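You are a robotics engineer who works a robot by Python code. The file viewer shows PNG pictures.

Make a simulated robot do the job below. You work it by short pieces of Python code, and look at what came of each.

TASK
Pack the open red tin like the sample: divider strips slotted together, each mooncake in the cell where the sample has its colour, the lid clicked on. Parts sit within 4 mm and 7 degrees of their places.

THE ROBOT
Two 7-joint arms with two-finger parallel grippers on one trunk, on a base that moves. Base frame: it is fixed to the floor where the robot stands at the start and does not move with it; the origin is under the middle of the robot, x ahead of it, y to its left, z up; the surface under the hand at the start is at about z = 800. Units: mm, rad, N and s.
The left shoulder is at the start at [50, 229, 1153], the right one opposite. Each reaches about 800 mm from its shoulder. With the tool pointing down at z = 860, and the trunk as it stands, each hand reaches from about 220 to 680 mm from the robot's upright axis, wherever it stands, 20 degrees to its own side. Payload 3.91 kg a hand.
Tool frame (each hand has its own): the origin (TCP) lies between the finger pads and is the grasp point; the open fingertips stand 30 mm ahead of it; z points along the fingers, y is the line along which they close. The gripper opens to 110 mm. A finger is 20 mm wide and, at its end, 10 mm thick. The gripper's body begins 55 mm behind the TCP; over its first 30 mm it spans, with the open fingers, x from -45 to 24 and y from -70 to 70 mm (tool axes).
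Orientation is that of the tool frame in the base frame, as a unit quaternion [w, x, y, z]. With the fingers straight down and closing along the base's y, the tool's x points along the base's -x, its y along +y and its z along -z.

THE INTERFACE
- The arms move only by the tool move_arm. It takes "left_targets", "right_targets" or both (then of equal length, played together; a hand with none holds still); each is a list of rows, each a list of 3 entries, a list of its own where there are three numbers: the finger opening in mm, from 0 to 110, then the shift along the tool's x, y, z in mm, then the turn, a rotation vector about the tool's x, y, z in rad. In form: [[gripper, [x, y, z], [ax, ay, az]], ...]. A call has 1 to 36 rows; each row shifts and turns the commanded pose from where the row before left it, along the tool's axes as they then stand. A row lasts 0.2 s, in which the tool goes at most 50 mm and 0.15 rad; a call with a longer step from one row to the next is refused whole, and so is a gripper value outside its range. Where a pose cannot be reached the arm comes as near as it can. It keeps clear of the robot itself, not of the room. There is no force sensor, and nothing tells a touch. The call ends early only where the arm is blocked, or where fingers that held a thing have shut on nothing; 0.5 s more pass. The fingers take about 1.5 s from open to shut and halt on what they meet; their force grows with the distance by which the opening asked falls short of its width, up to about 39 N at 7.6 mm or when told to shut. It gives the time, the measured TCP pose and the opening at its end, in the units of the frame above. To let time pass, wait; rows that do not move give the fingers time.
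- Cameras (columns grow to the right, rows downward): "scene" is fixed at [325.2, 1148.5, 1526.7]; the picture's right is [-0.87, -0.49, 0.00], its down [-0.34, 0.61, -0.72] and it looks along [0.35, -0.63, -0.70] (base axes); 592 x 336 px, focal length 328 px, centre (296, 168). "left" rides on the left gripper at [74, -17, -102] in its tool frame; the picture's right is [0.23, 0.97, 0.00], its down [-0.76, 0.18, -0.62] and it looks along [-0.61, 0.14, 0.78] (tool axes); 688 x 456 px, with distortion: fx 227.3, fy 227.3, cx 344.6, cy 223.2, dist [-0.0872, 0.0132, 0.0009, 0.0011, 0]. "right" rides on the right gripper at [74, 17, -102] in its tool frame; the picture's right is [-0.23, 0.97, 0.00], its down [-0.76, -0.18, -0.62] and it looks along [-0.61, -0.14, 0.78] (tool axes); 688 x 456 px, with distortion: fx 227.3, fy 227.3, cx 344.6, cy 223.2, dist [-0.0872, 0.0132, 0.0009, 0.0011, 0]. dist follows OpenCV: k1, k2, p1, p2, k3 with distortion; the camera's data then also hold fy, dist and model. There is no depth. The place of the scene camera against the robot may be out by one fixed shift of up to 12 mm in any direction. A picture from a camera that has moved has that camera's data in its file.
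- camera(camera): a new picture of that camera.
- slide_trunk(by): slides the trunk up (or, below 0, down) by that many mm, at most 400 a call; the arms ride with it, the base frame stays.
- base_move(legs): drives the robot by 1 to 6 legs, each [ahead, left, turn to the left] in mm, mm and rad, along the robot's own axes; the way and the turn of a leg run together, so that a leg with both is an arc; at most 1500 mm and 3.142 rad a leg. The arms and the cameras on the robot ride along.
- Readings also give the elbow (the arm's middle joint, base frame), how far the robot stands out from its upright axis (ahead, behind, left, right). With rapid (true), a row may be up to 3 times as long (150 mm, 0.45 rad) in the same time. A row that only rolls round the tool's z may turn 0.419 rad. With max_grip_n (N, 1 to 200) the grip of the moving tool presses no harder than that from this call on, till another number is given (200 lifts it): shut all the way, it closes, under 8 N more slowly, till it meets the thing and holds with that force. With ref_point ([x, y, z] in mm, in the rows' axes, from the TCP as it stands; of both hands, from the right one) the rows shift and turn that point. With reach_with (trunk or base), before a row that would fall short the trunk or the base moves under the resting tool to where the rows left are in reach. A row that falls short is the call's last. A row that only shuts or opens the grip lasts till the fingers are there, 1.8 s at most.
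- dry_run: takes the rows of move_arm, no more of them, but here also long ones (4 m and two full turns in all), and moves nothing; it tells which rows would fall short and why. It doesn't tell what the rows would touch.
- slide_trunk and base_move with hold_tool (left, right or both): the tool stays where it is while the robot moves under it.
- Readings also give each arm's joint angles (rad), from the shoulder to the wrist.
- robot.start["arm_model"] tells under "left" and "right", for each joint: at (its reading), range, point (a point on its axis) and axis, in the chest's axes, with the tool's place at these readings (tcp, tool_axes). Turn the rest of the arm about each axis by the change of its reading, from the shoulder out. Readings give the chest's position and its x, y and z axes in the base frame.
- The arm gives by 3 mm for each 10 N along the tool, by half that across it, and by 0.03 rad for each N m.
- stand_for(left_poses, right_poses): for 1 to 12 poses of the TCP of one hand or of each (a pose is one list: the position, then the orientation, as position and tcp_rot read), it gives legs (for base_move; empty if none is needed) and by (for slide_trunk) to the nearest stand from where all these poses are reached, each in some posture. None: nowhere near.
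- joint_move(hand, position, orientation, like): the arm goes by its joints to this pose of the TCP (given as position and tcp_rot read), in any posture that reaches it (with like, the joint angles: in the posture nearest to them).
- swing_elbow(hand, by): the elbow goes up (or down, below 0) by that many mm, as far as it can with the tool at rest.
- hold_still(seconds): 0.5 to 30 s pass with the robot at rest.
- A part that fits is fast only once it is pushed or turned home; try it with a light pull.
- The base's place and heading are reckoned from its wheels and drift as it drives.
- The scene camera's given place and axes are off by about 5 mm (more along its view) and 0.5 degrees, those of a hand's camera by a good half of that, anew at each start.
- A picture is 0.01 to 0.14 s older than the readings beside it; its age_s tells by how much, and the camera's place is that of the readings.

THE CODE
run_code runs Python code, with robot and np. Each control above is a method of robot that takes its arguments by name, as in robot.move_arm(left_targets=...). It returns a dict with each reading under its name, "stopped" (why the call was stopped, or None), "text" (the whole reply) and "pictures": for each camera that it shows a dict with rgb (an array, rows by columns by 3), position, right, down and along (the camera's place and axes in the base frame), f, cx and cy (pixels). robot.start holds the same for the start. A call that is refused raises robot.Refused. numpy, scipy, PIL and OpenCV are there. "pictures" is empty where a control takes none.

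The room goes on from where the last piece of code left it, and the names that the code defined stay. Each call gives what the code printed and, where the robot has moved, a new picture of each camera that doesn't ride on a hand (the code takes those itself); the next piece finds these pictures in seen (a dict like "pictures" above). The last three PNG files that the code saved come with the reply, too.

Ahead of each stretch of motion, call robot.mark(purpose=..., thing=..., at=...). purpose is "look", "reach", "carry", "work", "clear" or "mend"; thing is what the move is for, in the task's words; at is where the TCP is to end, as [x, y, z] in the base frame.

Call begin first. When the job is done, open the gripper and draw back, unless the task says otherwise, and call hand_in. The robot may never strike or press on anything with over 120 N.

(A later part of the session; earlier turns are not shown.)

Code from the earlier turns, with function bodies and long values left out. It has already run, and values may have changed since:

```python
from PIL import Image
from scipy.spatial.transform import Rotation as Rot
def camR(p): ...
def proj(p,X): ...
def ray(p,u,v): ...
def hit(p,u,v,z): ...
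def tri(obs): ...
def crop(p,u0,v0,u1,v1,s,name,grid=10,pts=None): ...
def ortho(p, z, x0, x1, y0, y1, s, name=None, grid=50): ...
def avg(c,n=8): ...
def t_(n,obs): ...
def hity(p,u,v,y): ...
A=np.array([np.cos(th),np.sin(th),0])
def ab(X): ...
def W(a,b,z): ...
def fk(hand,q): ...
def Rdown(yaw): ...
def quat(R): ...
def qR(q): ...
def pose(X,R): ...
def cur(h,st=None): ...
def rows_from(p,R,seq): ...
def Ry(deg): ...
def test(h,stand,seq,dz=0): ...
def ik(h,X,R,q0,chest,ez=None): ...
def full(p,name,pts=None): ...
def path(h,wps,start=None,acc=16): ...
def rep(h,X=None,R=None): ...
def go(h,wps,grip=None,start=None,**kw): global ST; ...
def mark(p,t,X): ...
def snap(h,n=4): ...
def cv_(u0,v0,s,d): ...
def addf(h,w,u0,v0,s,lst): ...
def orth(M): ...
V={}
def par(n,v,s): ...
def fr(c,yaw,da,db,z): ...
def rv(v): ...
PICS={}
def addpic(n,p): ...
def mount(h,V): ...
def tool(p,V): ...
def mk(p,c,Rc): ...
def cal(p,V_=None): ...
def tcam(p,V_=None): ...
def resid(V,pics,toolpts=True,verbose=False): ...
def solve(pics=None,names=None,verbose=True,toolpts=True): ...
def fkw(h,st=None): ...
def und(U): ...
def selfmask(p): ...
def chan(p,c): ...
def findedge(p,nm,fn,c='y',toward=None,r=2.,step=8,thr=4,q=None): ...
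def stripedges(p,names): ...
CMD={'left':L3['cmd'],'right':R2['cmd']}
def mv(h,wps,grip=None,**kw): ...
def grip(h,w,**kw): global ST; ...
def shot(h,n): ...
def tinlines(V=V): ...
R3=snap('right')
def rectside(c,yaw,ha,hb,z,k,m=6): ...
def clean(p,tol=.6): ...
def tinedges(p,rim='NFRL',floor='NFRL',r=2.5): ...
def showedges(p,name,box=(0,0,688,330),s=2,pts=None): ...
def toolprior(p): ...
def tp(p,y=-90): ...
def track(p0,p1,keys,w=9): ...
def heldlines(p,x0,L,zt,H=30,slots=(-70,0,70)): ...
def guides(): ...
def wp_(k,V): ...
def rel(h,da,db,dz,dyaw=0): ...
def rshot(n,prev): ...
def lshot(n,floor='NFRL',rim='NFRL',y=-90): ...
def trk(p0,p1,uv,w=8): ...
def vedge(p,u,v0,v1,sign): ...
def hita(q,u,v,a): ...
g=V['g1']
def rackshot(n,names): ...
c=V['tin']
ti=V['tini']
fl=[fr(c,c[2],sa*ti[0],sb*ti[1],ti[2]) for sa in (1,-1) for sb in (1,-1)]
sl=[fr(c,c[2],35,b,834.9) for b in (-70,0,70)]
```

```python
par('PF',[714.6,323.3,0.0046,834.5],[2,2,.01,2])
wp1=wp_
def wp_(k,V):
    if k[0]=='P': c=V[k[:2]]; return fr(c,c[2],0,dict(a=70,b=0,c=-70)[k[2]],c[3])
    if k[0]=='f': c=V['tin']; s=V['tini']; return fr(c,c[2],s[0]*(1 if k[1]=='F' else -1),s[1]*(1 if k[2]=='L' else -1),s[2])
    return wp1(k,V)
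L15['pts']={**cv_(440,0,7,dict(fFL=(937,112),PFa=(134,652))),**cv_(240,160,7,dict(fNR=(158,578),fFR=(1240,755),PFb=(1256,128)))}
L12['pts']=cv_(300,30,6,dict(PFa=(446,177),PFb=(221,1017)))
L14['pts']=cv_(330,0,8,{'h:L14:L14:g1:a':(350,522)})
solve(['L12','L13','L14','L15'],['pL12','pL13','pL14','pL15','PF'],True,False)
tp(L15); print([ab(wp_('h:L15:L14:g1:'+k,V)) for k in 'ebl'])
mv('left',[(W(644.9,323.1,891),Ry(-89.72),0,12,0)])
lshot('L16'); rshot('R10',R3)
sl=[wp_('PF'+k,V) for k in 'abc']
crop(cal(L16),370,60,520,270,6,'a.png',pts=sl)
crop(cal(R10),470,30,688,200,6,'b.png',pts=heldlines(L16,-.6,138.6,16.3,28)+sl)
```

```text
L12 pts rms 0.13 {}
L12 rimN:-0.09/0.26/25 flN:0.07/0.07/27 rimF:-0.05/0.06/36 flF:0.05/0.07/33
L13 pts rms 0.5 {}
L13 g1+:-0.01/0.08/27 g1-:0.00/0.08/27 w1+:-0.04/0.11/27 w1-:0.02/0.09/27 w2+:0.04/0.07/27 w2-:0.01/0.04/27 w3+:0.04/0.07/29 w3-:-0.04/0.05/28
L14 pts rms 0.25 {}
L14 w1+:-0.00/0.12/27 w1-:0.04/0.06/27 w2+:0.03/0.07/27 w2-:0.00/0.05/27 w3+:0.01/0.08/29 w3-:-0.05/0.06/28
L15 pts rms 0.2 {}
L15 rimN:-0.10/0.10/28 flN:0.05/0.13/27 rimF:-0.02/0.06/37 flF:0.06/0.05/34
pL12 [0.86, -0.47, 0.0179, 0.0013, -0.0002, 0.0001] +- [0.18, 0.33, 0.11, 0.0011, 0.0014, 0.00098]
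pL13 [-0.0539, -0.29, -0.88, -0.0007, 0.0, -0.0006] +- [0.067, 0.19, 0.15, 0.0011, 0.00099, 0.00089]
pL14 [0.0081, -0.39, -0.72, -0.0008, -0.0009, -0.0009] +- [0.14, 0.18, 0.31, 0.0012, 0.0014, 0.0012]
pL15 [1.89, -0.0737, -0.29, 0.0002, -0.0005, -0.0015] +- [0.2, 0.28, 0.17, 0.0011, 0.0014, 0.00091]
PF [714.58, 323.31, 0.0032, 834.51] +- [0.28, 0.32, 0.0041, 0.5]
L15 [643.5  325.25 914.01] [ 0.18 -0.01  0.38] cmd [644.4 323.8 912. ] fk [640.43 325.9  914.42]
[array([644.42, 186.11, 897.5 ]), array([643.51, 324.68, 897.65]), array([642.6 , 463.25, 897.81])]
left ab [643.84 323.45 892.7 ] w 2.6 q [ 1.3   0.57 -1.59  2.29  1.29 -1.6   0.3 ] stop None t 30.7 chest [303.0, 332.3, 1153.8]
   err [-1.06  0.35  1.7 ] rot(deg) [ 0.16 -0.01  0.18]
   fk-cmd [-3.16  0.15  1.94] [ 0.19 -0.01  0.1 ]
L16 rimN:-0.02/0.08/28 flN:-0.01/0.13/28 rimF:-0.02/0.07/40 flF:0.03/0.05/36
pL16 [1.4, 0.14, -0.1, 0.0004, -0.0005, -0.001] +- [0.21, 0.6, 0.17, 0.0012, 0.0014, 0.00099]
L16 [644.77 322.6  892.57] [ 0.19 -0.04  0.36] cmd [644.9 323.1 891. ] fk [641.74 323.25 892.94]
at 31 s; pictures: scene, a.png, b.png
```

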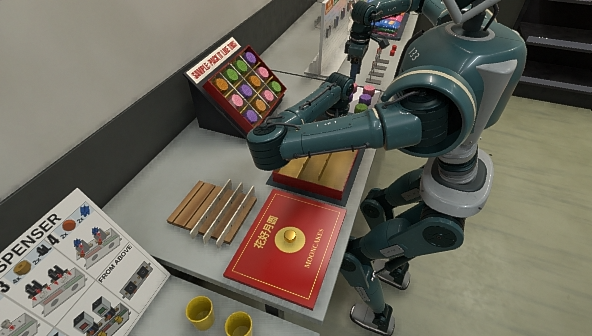

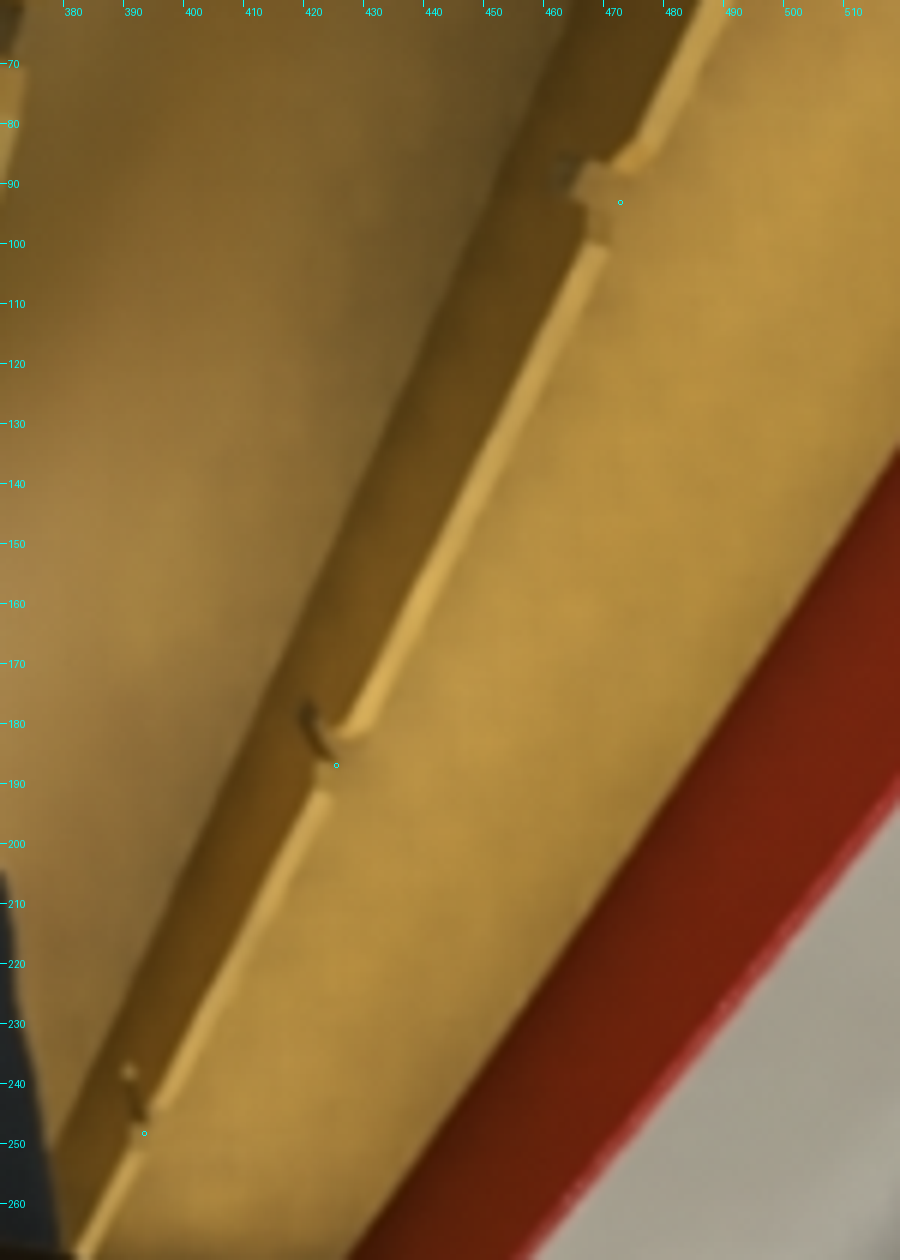

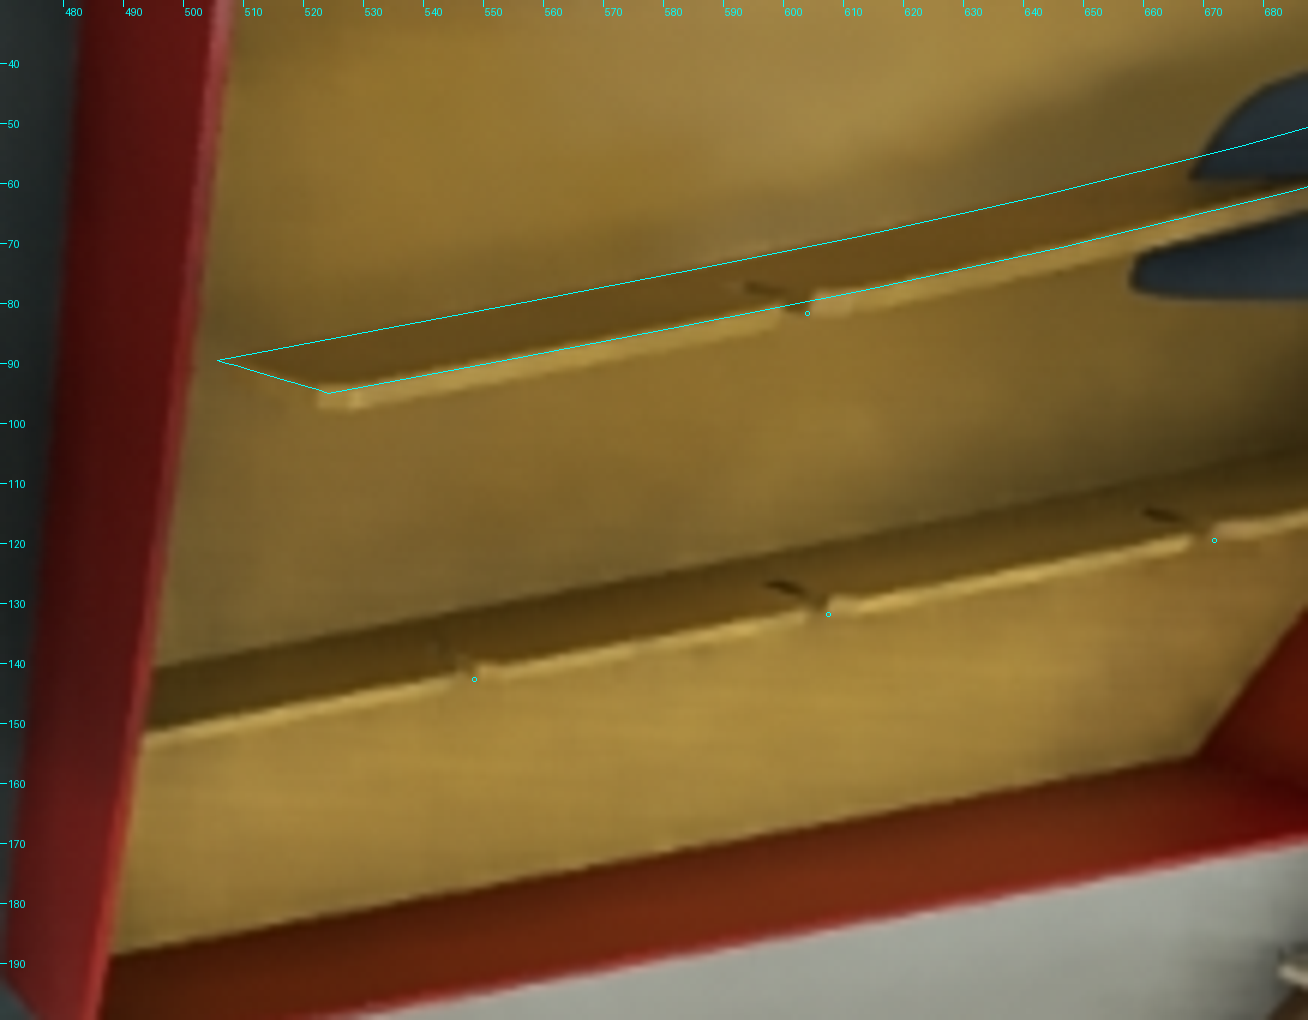

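```python
def defl(h):
    p,R=cur(h); p2,R2=fkw(h)
    return (p[2]+p2[2])/2-CMD[h][0][2], np.degrees(np.linalg.norm(Rot.from_matrix(R2@CMD[h][1].T).as_rotvec()))
mv('left',[(W(644.7,324.3,888),Ry(-89.75),0,6,2),(W(644.7,324.3,876),Ry(-89.75),0,7,0)])
d=defl('left'); print(d)
if d[0]<2.8 and d[1]<.55:
    mv('left',[(W(644.7,324.3,847.5),Ry(-89.75),0,6,0)]); print(defl('left'))
lshot('L17'); rshot('R11',R3)
print([ab(wp_('h:L17:L14:g1:'+k,V)) for k in 'ebl'])
showedges(L17,'a.png',pts=sl)
crop(cal(R11),470,30,688,200,6,'b.png',pts=heldlines(L17,-.6,138.6,16.3,28)+sl)
```

```text
left ab [643.49 325.22 876.9 ] w 2.6 q [ 1.28  0.57 -1.62  2.28  1.25 -1.58  0.29] stop None t 31.8 chest [303.0, 332.4, 1153.8]
   err [-1.21  0.92  0.9 ] rot(deg) [ 0.16 -0.01  0.21]
   fk-cmd [-2.75  0.27  2.03] [0.21 0.01 0.15]
(np.float64(1.4655116003898456), np.float64(0.25958748466360165))
left ab [645.98 325.66 850.5 ] w 2.6 q [ 1.22  0.58 -1.67  2.24  1.16 -1.53  0.27] stop None t 33.3 chest [302.8, 332.3, 1153.9]
   err [1.28 1.36 3.  ] rot(deg) [ 0.08 -0.09  0.21]
   fk-cmd [-1.8   1.09  2.65] [ 0.12 -0.07  0.18]
(np.float64(2.8247659764984974), np.float64(0.22411878996757986))
L17 rimN:0.08/0.07/27 flN:-0.11/0.13/28 rimF:0.09/0.06/29 flF:-0.06/0.08/40
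pL17 [0.28, 0.0406, -0.28, 0.0006, -0.0001, -0.0006] +- [0.18, 0.59, 0.14, 0.0011, 0.0014, 0.001]
L17 [645.29 324.7  849.97] [ 0.12 -0.09  0.4 ] cmd [644.7 324.3 847.5] fk [642.9  325.39 850.15]
[array([646.28, 185.55, 833.59]), array([645.32, 324.12, 833.62]), array([644.36, 462.69, 833.65])]
at 33 s; pictures: scene, a.png, b.png
```

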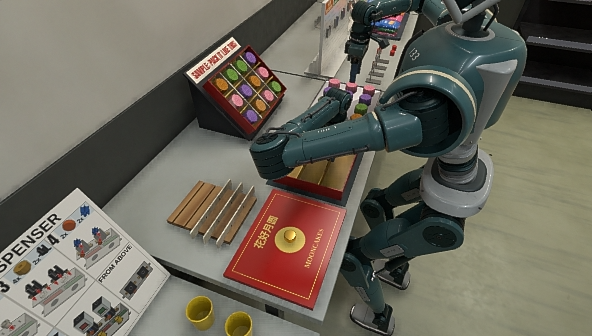

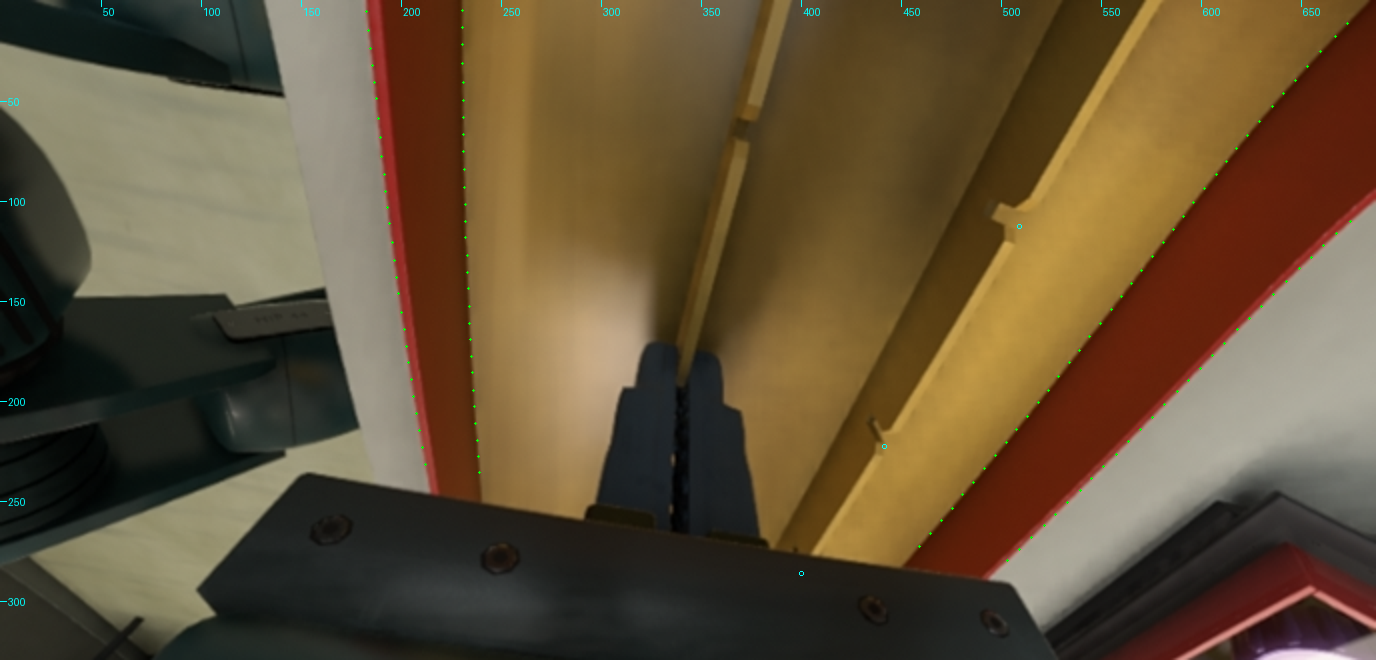

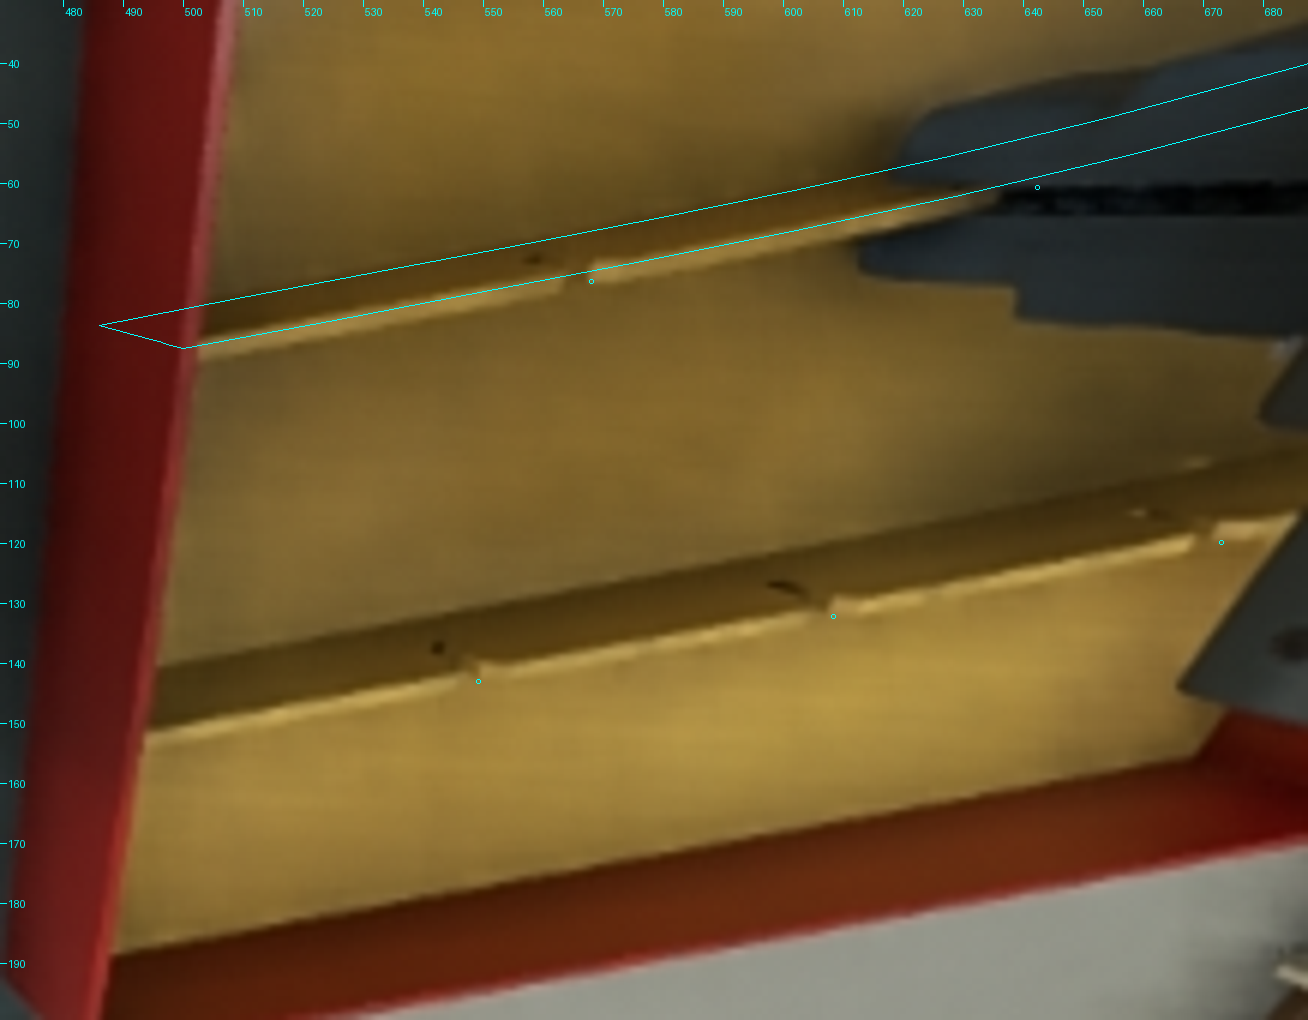

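```python
def slotlines(n):
    y,z,_=V['rack']; out=[]
    for b in (35,-35): out.append([fr(V[n],y,1.5,b+d,zz) for d,zz in ((2.3,813),(2.3,z-13.5),(-2.3,z-13.5),(-2.3,813))])
    return out
def tiles(lst,name,s=10,w=20,cols=4):
    ims=[]
    for p,X,pts in lst:
        q=cal(p); u,v=proj(q,X).astype(int); u=int(np.clip(u,w,688-w)); v=int(np.clip(v,w,456-w)); ims.append(crop(q,u-w,v-w,u+w,v+w,s,name,pts=pts))
    d=2*w*s; o=Image.new('RGB',(d*min(cols,len(ims)),d*((len(ims)-1)//cols+1)))
    for i,im in enumerate(ims): o.paste(im,(d*(i%cols),d*(i//cols)))
    o.save(name)
tiles([(p,slotlines(n)[0][1],slotlines(n)) for p in (L5,L13) for n in ('w1','w2','w3')],'a.png',s=14,w=14,cols=3)
mark('clear','gold divider strip',W(644.7,324.3,900))
grip('left',22)
lshot('L18')
par('PN',[644.7,323.8,0.0046,834.5],[2,2,.01,2])
sl=[wp_(s+k,V) for k in 'abc' for s in ('PF','PN')]
tiles([(L18,wp_(k,V),sl) for k in ('PNa','PNb','PFa','PFb')],'b.png',s=8,w=22)
print([proj(cal(L18),wp_(k,V)) for k in ('PNa','PNb','PFa','PFb')])
```

```text
left ab [644.53 324.76 848.8 ] w 22.2 q [ 1.22  0.58 -1.67  2.24  1.16 -1.53  0.27] stop None t 34.1 chest [303.0, 332.3, 1153.8]
   err [-0.17  0.46  1.3 ] rot(deg) [ 0.08 -0.09  0.05]
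   fk-cmd [-1.98  1.21  1.16] [ 0.13 -0.03  0.15]
L18 rimN:0.06/0.06/27 flN:-0.14/0.11/28 rimF:0.07/0.05/29 flF:-0.07/0.06/41
pL18 [1.45, 0.14, -0.47, 0.0006, -0.0005, 0.0002] +- [0.19, 0.6, 0.14, 0.0011, 0.0015, 0.00099]
L18 [645.39 324.31 848.47] [ 0.13 -0.09  0.35] cmd [644.7 324.3 847.5] fk [642.72 325.51 848.66]
[array([371.89,  64.71]), array([336.16, 201.1 ]), array([511.26, 112.57]), array([442.53, 223.66])]
at 34 s; pictures: scene, a.png, b.png
```

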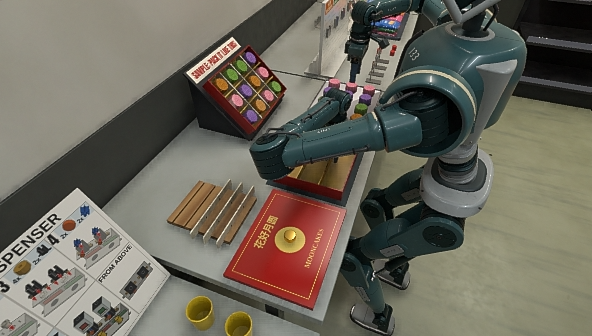

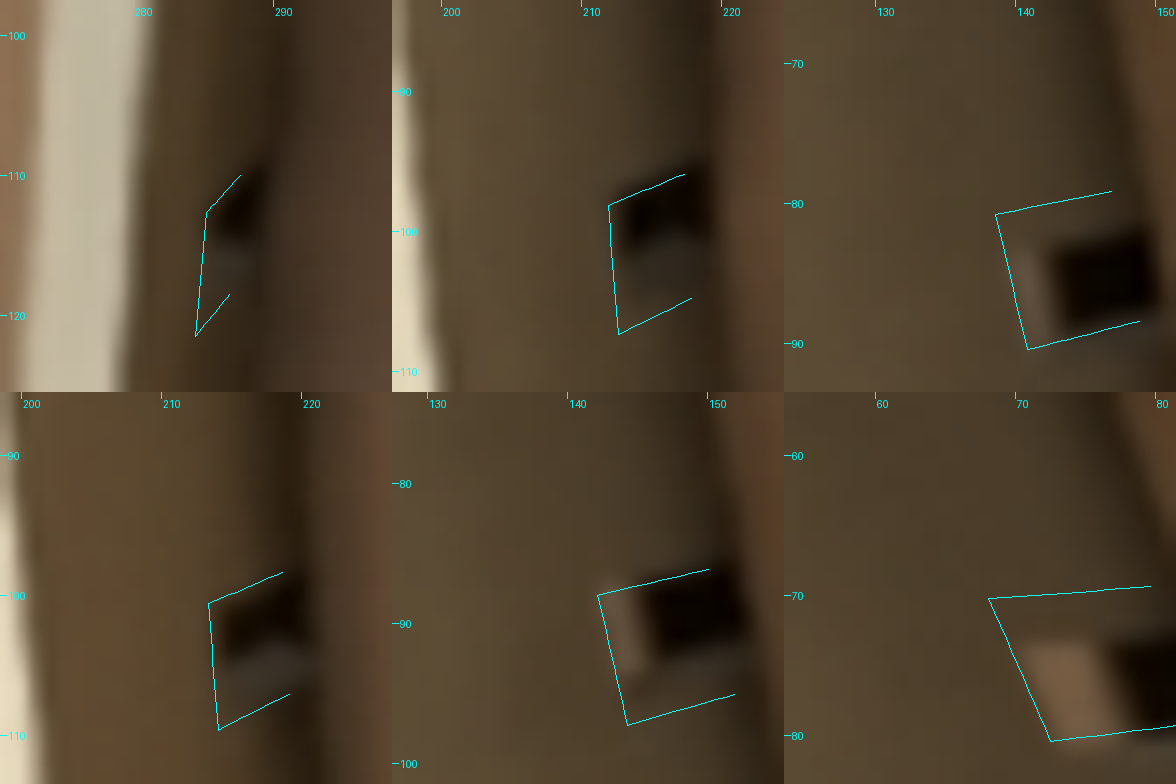

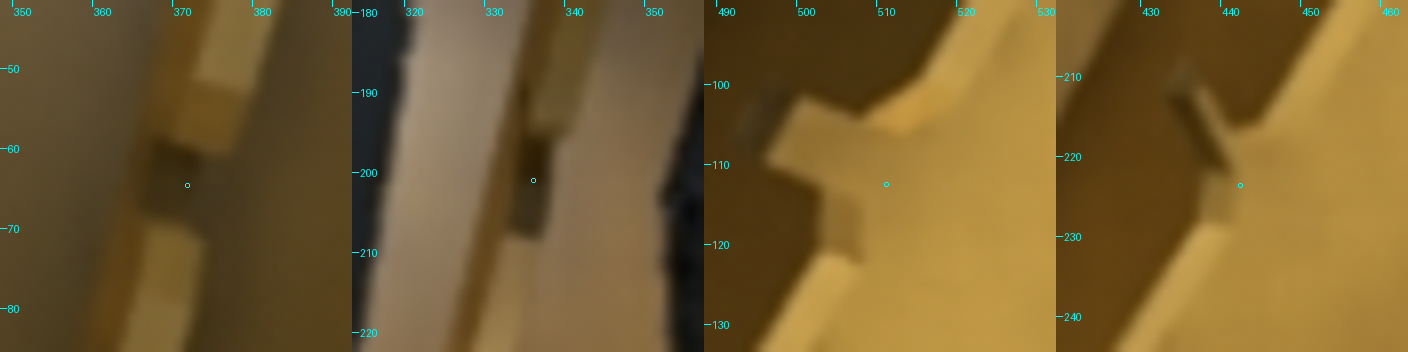

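```python
V['w3'][1]=631.2; V['w2'][1]=631.1
def fetchwhite(n,pn,names,yaw0=-89.7):
    g=V[n]; p=ab(CMD['left'][0])
    mark('reach','white divider strip',W(g[0],g[1],848))
    mv('left',[(W(p[0],p[1],905),CMD['left'][1],22,25,25),(W(g[0],g[1]-.5,905),Ry(-89.8),22,45,30),(W(g[0],g[1]-.5,847.3),Ry(-89.8),22,14,0)])
    return rackshot(pn,names)
fetchwhite('w3','L19',['w1','w2','w3'])
crop(cal(L19),230,0,580,280,4,'a.png',pts=slotlines('w3')+[[wp_(n+'e',V),wp_(n+'l',V)] for n in ['w1','w2','w3']])
```

```text
left ab [815.32 628.89 847.5 ] w 22.2 q [ 1.25  1.3  -1.56  1.76  1.43 -1.3  -0.94] stop None t 37.5 chest [303.0, 332.4, 1154.2]
   err [-1.36 -1.81  0.2 ] rot(deg) [ 0.08 -0.09  0.1 ]
   fk-cmd [-3.19 -1.02  0.92] [0.17 0.11 0.17]
L19 w1+:0.01/0.06/32 w1-:-0.04/0.06/32 w2+:0.04/0.08/29 w2-:0.03/0.11/28 w3+:-0.04/0.07/31 w3-:-0.04/0.07/30
pL19 [0.82, 0.1, -0.14, -0.0001, -0.0001, 0.0002] +- [0.12, 0.6, 0.19, 0.0013, 0.0014, 0.00094]
swwL19 [1.63] +- [0.036]
L19 [815.5  628.95 848.21] [0.11 0.02 0.35] cmd [816.68 630.7  847.3 ] fk [813.49 629.68 848.22]
at 37 s; pictures: scene, a.png
```

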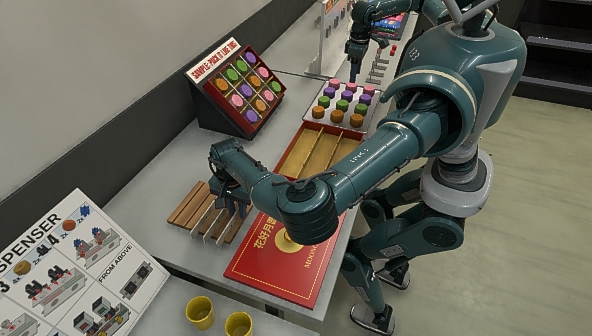

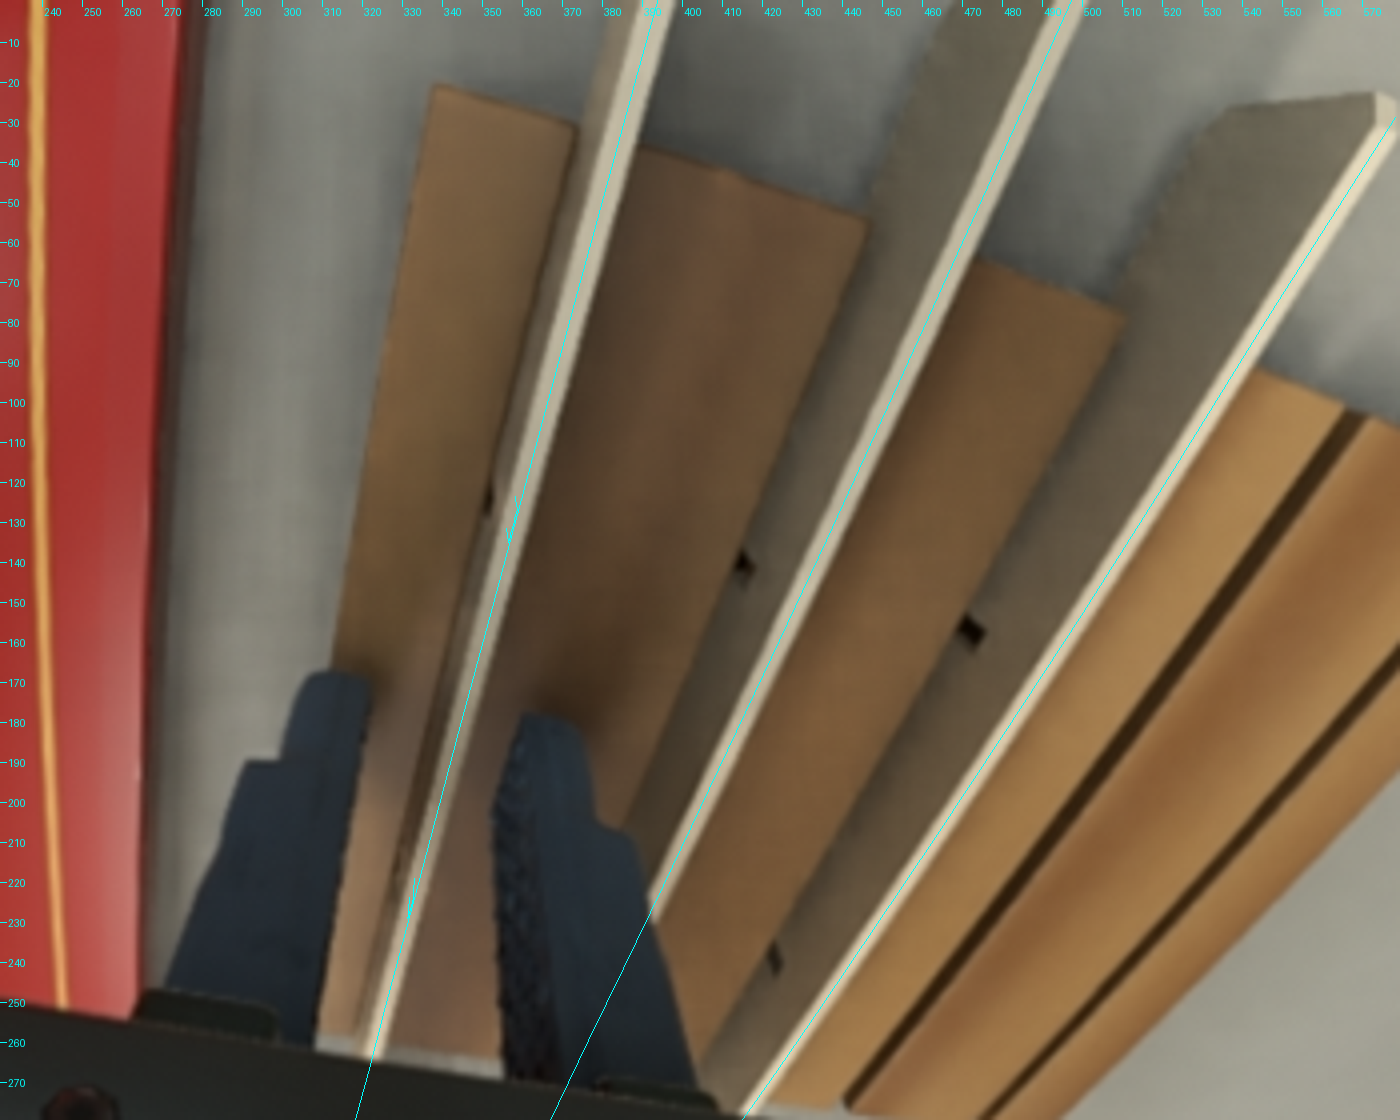

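```python
def slotlines(n,side=-1.5):
    y,z,_=V['rack']; out=[]
    for b in (35,-35): out.append([fr(V[n],y,side,b+d,zz) for d,zz in ((2,813),(2,z-14),(-2,z-14),(-2,813))])
    return out
grip('left',0)
rackshot('L20',['w1','w2'])
tiles([(L20,slotlines(n)[0][1],slotlines(n)) for n in ('w1','w2','w3')],'c.png',s=14,w=14,cols=3)
g=V['w3']
mark('carry','white divider strip',W(682,253.5,850))
mv('left',[(W(g[0],g[1]-.5,920),Ry(-89.8),0,22,35),(W(682,253.5,900),Ry(0.2),0,45,0)])
lshot('L21',y=0); rshot('R12',R3)
showedges(L21,'a.png',pts=sl)
def whitelines(p,x0,zt,y=-1.5):
    t,R=tool(p,V); T=lambda x,z:t+R@np.array([x+x0,y,z+zt])
    return [[T(*a) for a in [(-104,0),(104,0),(104,28),(37,28),(37,14),(33,14),(33,28),(-33,28),(-33,14),(-37,14),(-37,28),(-104,28),(-104,0)]]]
crop(cal(R12),470,0,688,260,5,'b.png',pts=whitelines(L21,2,15.5)+sl)
```

```text
left ab [815.75 629.03 847.5 ] w 2.1 q [ 1.25  1.3  -1.56  1.76  1.42 -1.3  -0.94] stop None t 38.2 chest [303.1, 332.4, 1154.2]
   err [-0.93 -1.67  0.2 ] rot(deg) [ 0.15 -0.17  0.1 ]
   fk-cmd [-2.18 -1.02  1.53] [ 0.19 -0.1   0.15]
L20 w1+:0.04/0.05/32 w1-:0.01/0.10/32 w2+:-0.04/0.11/33 w2-:-0.04/0.09/32
pL20 [0.42, 0.0597, -0.3, -0.0004, 0.0002, 0.0002] +- [0.19, 0.6, 0.3, 0.0013, 0.0015, 0.0011]
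swwL20 [1.63] +- [0.047]
L20 [815.76 629.09 848.22] [ 0.14 -0.1   0.34] cmd [816.68 630.7  847.3 ] fk [814.5  629.68 848.83]
left ab [682.74 252.08 900.8 ] w 2.1 q [ 1.3   0.34 -1.52  2.01  1.32 -1.64  1.8 ] stop None t 42.0 chest [303.0, 332.2, 1153.7]
   err [ 0.74 -1.42  0.8 ] rot(deg) [ 0.11 -0.01 -0.01]
   fk-cmd [-2.09 -1.6   1.49] [ 0.07 -0.09 -0.05]
L21 rimN:-0.19/0.12/26 flN:0.30/0.09/21 flF:-0.26/0.09/18 rimR:-0.05/0.14/28 rimL:-1.16/0.27/24 flL:1.60/0.38/21
pL21 [0.72, -1.04, -0.71, -0.0009, -0.004, -0.0002] +- [0.17, 0.21, 0.21, 0.0013, 0.0014, 0.00076]
L21 [682.46 250.83 900.82] [ 0.01 -0.27  0.16] cmd [682.  253.5 900. ] fk [679.91 251.9  901.49]
at 42 s; pictures: scene, c.png, a.png, b.png
```

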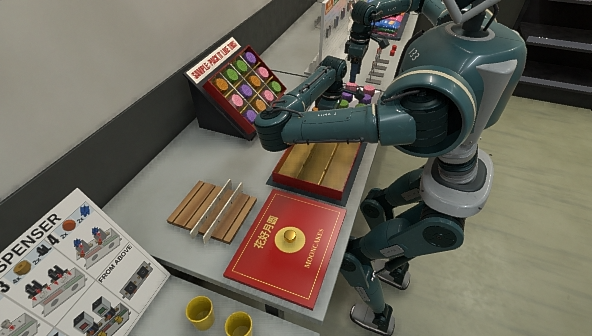

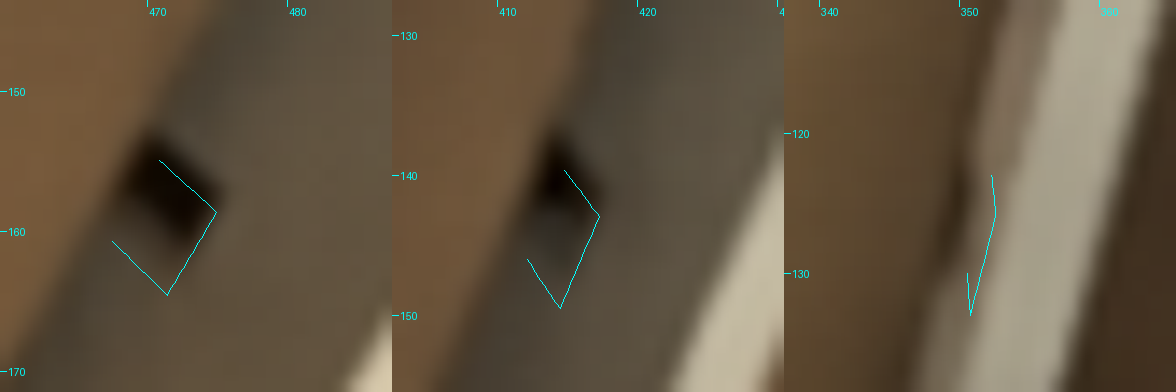

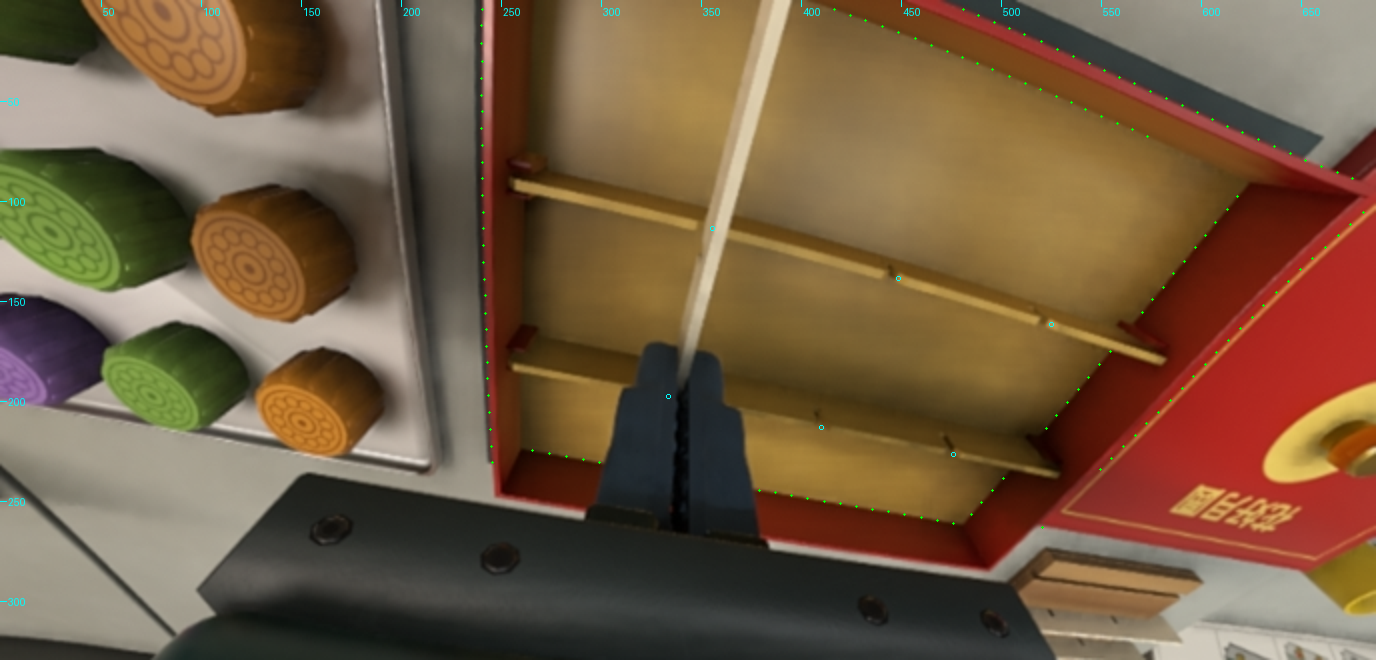

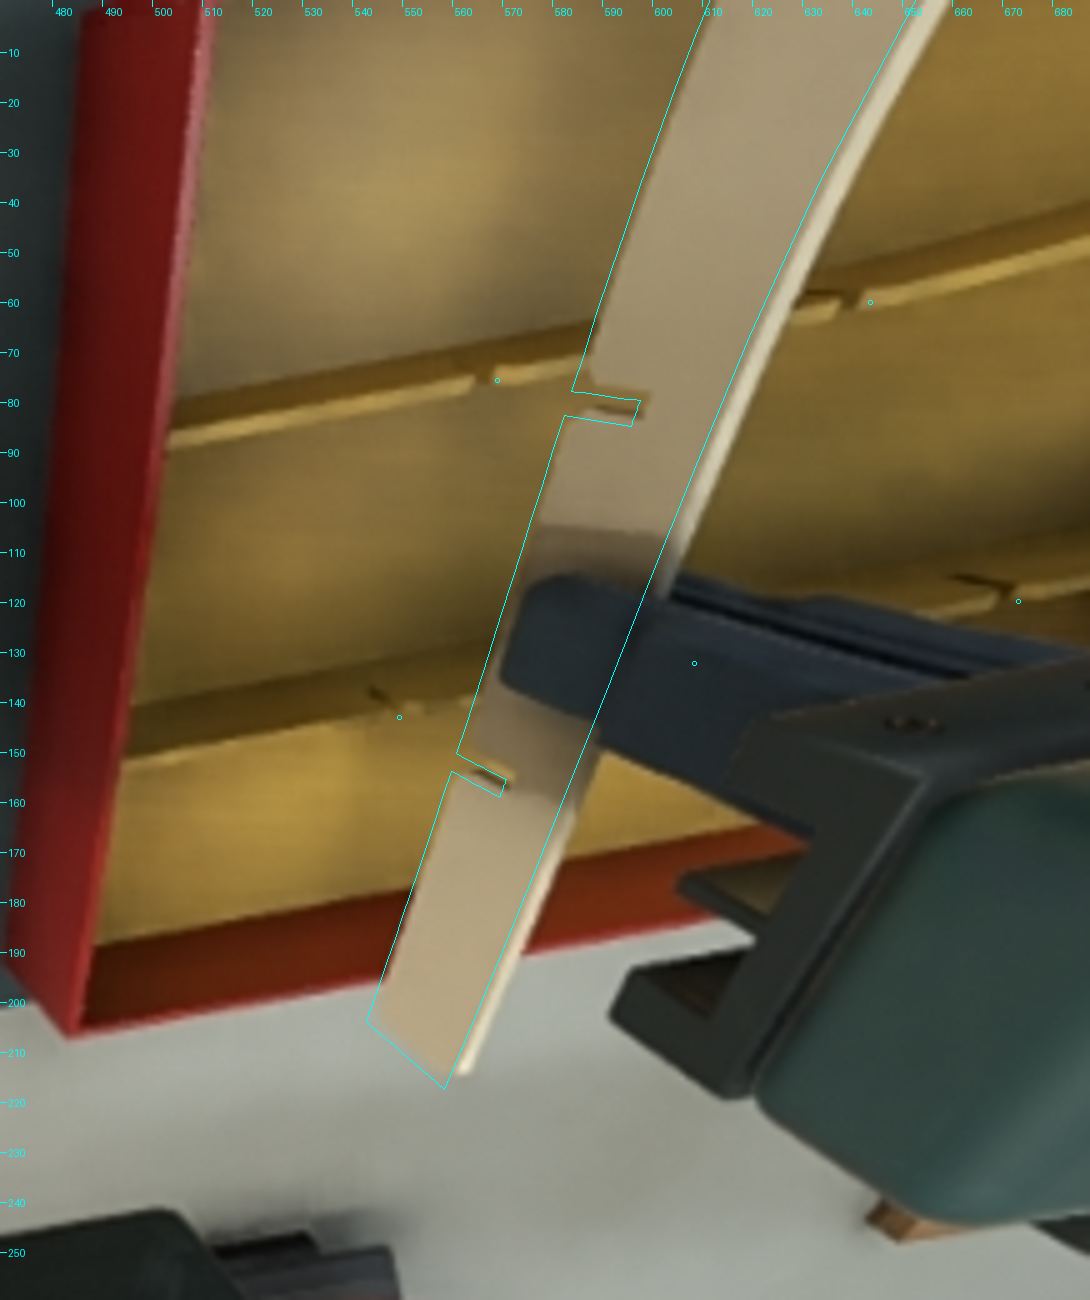

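```python
def goldedges(p,r=1.8):
    w='swP'+p['name']; par(w,[1.6],.3)
    for n in ('PN','PF'):
        for s in (1,-1):
            def fn(V,p,n=n,s=s,w=w):
                c=V[n]; return fr(c,c[2],s*V[w][0],-130,c[3]),fr(c,c[2],s*V[w][0],130,c[3])
            findedge(p,n+'+-'[s<0],fn,'r',-s*A,r=r,thr=6)
    clean(p,.4)
def refit(p,rim='NFR',floor='NFRL',y=0,gold=True):
    n=p['name']; p['edges']=[]
    for r in (4,2,1.5):
        tinedges(p,rim=rim,floor=floor,r=r)
        if r<2 and gold: goldedges(p)
        solve([n],['p'+n],r<2,False)
    tp(p,y)
refit(L21)
R10['pts'].update(cv_(470,30,6,dict(PFc=(473,676),PFb=(826,610),PFa=(1213,535))))
R12['pts'].update(cv_(470,0,5,dict(PNc=(493,379),PNb=(863,302))))
L18['pts']=dict(PNa=(372.1,65.3),PNb=(336.3,201.2),PFa=(511.3,111.6),PFb=(442.3,222.8))
L20['pts']={}
goldedges(L18); goldedges(R12)
for p in (R10,R12): tinedges(p,rim='FR',floor='F',r=2)
KEY='L1 L2 L3 L5 L6 L12 L13 L15 L18 L21 R1 R2 R10 R12'.split()
names=[n for n in V if not(n[0]=='p' and n[1:] in PICS and n[1:] not in KEY) and not (n.startswith('sw') and n[3:] not in KEY)]
solve(KEY,names,verbose=['mleft','mright','rack','tin','tins','tini','PN','PF','pL21','pR12','cz'])
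tp(L21,0)
sl=[wp_(s+k,V) for k in 'abc' for s in ('PF','PN')]
crop(cal(R12),520,50,640,230,7,'b.png',pts=whitelines(L21,2.8,15.5)+sl)
crop(cal(L21),310,70,470,170,8,'a.png',pts=sl+whitelines(L21,2.8,15.5))
```

```text
L21 rimN:-0.50/0.17/26 flN:-0.01/0.16/21 flF:-0.07/0.23/18 rimR:-0.23/0.23/28 flL:0.44/0.07/21 PN+:0.54/0.21/35 PN-:0.52/0.17/36 PF+:-0.01/0.14/11 PF-:-0.05/0.11/22
pL21 [0.69, -1.19, -0.52, 0.0024, -0.0022, -0.002] +- [0.12, 0.18, 0.17, 0.0012, 0.0011, 0.0006]
L21 [682.41 250.69 901.01] [ 0.21 -0.2   0.05] cmd [682.  253.5 900. ] fk [679.91 251.9  901.49]
left [-0.1  0.4  0.1 -0.6 -0.2  0.1  0.1 -1.1 -0.2  0.1  0.2  0.2  0.9  0.6 -0.  -0.  -0.1 -0.2 -0.   0.   0.1  0.2]
right [ 0.2 -0.2  0.8  0.6 -0.5  0.1  0.1 -0.5 -0.1  0.3 -0.4 -0.4  0.1  0.3  0.  -0.2  0.1  0.6 -0.1 -0.1 -0.1 -0.2]
L1 pts rms 0.23 {}
L1 rimF:0.16/0.09/20 flF:-0.18/0.12/18 rimR:0.13/0.08/17 flR:-0.18/0.16/15 rimL:0.02/0.13/16
L2 pts rms 0.33 {'g2c': array([-0.1,  1.1])}
L2 g1+:0.03/0.09/27 g1-:0.04/0.11/29 g2+:0.00/0.20/27 g2-:-0.03/0.16/27 w1+:0.04/0.10/24 w1-:-0.01/0.08/24 w2+:-0.03/0.14/24 w2-:-0.05/0.15/24 w3+:-0.06/0.07/18 w3-:0.02/0.25/19
L3 pts rms 0.41 {}
L3 g1+:-0.02/0.10/23 g1-:0.01/0.18/23 g2+:0.01/0.11/28 g2-:-0.06/0.43/27 w1+:-0.01/0.10/21 w1-:0.03/0.11/26 w2+:0.01/0.11/22 w2-:-0.02/0.10/28 w3+:0.08/0.00/2 w3-:0.03/0.06/10
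L5 pts rms 0.35 {}
L5 g1+:-0.02/0.08/28 g1-:-0.03/0.12/27 w1+:-0.01/0.13/28 w1-:0.01/0.13/28 w2+:0.06/0.09/28 w2-:-0.02/0.07/27 w3+:-0.01/0.07/27 w3-:0.00/0.05/27
L6 rimN:0.08/0.11/28 flN:-0.14/0.05/27 rimF:-0.07/0.08/34 flF:0.09/0.07/30 flR:0.08/0.07/10
L12 pts rms 0.29 {}
L12 rimN:-0.06/0.26/25 flN:0.03/0.07/27 rimF:-0.08/0.06/36 flF:0.08/0.06/33
L13 pts rms 0.41 {}
L13 g1+:-0.01/0.09/27 g1-:0.00/0.08/27 w1+:-0.04/0.11/27 w1-:0.02/0.09/27 w2+:0.03/0.08/27 w2-:0.01/0.04/27 w3+:0.04/0.07/29 w3-:-0.04/0.05/28
L15 pts rms 0.14 {}
L15 rimN:-0.05/0.09/28 flN:0.04/0.13/27 rimF:-0.06/0.05/37 flF:0.06/0.06/34
L18 pts rms 0.22 {}
L18 rimN:0.14/0.05/27 flN:-0.17/0.10/28 rimF:0.09/0.06/29 flF:-0.04/0.07/41 PN+:-0.01/0.12/20 PN-:0.03/0.13/26 PF+:0.08/0.11/24 PF-:0.02/0.09/32
L21 rimN:-0.09/0.11/26 flN:0.10/0.10/21 flF:-0.10/0.07/18 rimR:-0.02/0.09/28 flL:0.02/0.13/21 PN+:0.02/0.11/35 PN-:0.01/0.10/36 PF+:0.03/0.15/11 PF-:0.03/0.12/22
R1 pts rms 0.47 {'c12': array([-1.1,  0.6]), 'c31': array([-1. ,  1.2])}
R1 rimF:0.23/0.17/25 rimR:0.29/0.05/10
R2 pts rms 0.1 {}
R2 rimF:-0.01/0.08/24 flF:-0.07/0.04/21 rimR:0.09/0.13/24 flL:-0.05/0.02/3
R10 pts rms 0.17 {}
R10 rimF:0.11/0.08/24 flF:-0.04/0.07/21 rimR:0.01/0.13/25
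R12 pts rms 0.17 {}
R12 PN+:0.01/0.07/14 PN-:0.11/0.05/15 PF+:0.01/0.07/5 PF-:-0.13/0.20/12 rimF:-0.04/0.09/13 flF:-0.09/0.09/13 rimR:-0.19/0.17/24
mleft [-1.58, 4.61, 4.48, -0.0, -0.0088, -0.0013] +- [0.29, 0.14, 0.7, 0.00081, 0.00074, 0.00097]
mright [0.76, 2.63, 1.67, -0.0064, -0.0033, -0.0021] +- [0.33, 0.21, 0.71, 0.00099, 0.0014, 0.001]
rack [0.004, 833.23, 70.1] +- [0.0012, 0.78, 0.12]
tin [678.84, 323.37, 0.0035, 842.26] +- [0.27, 0.27, 0.001, 0.71]
tins [108.06, 143.2] +- [0.15, 0.17]
cz [836.46] +- [1.1]
tini [105.07, 140.01, 806.67] +- [0.16, 0.27, 0.73]
PF [714.01, 323.53, 0.0045, 834.51] +- [0.29, 0.34, 0.0012, 0.73]
PN [644.36, 323.54, 0.0037, 834.68] +- [0.28, 0.38, 0.0012, 0.76]
pL21 [0.0416, -0.42, 0.0211, 0.0, -0.0005, -0.0004] +- [0.3, 0.34, 0.3, 0.0012, 0.0012, 0.00086]
pR12 [0.19, -0.26, -0.81, 0.001, -0.0013, -0.0001] +- [0.36, 0.35, 0.38, 0.0012, 0.0014, 0.00094]
L21 [681.88 251.55 901.55] [ 0.09 -0.08  0.14] cmd [682.  253.5 900. ] fk [679.91 251.9  901.49]
at 42 s; pictures: b.png, a.png
```

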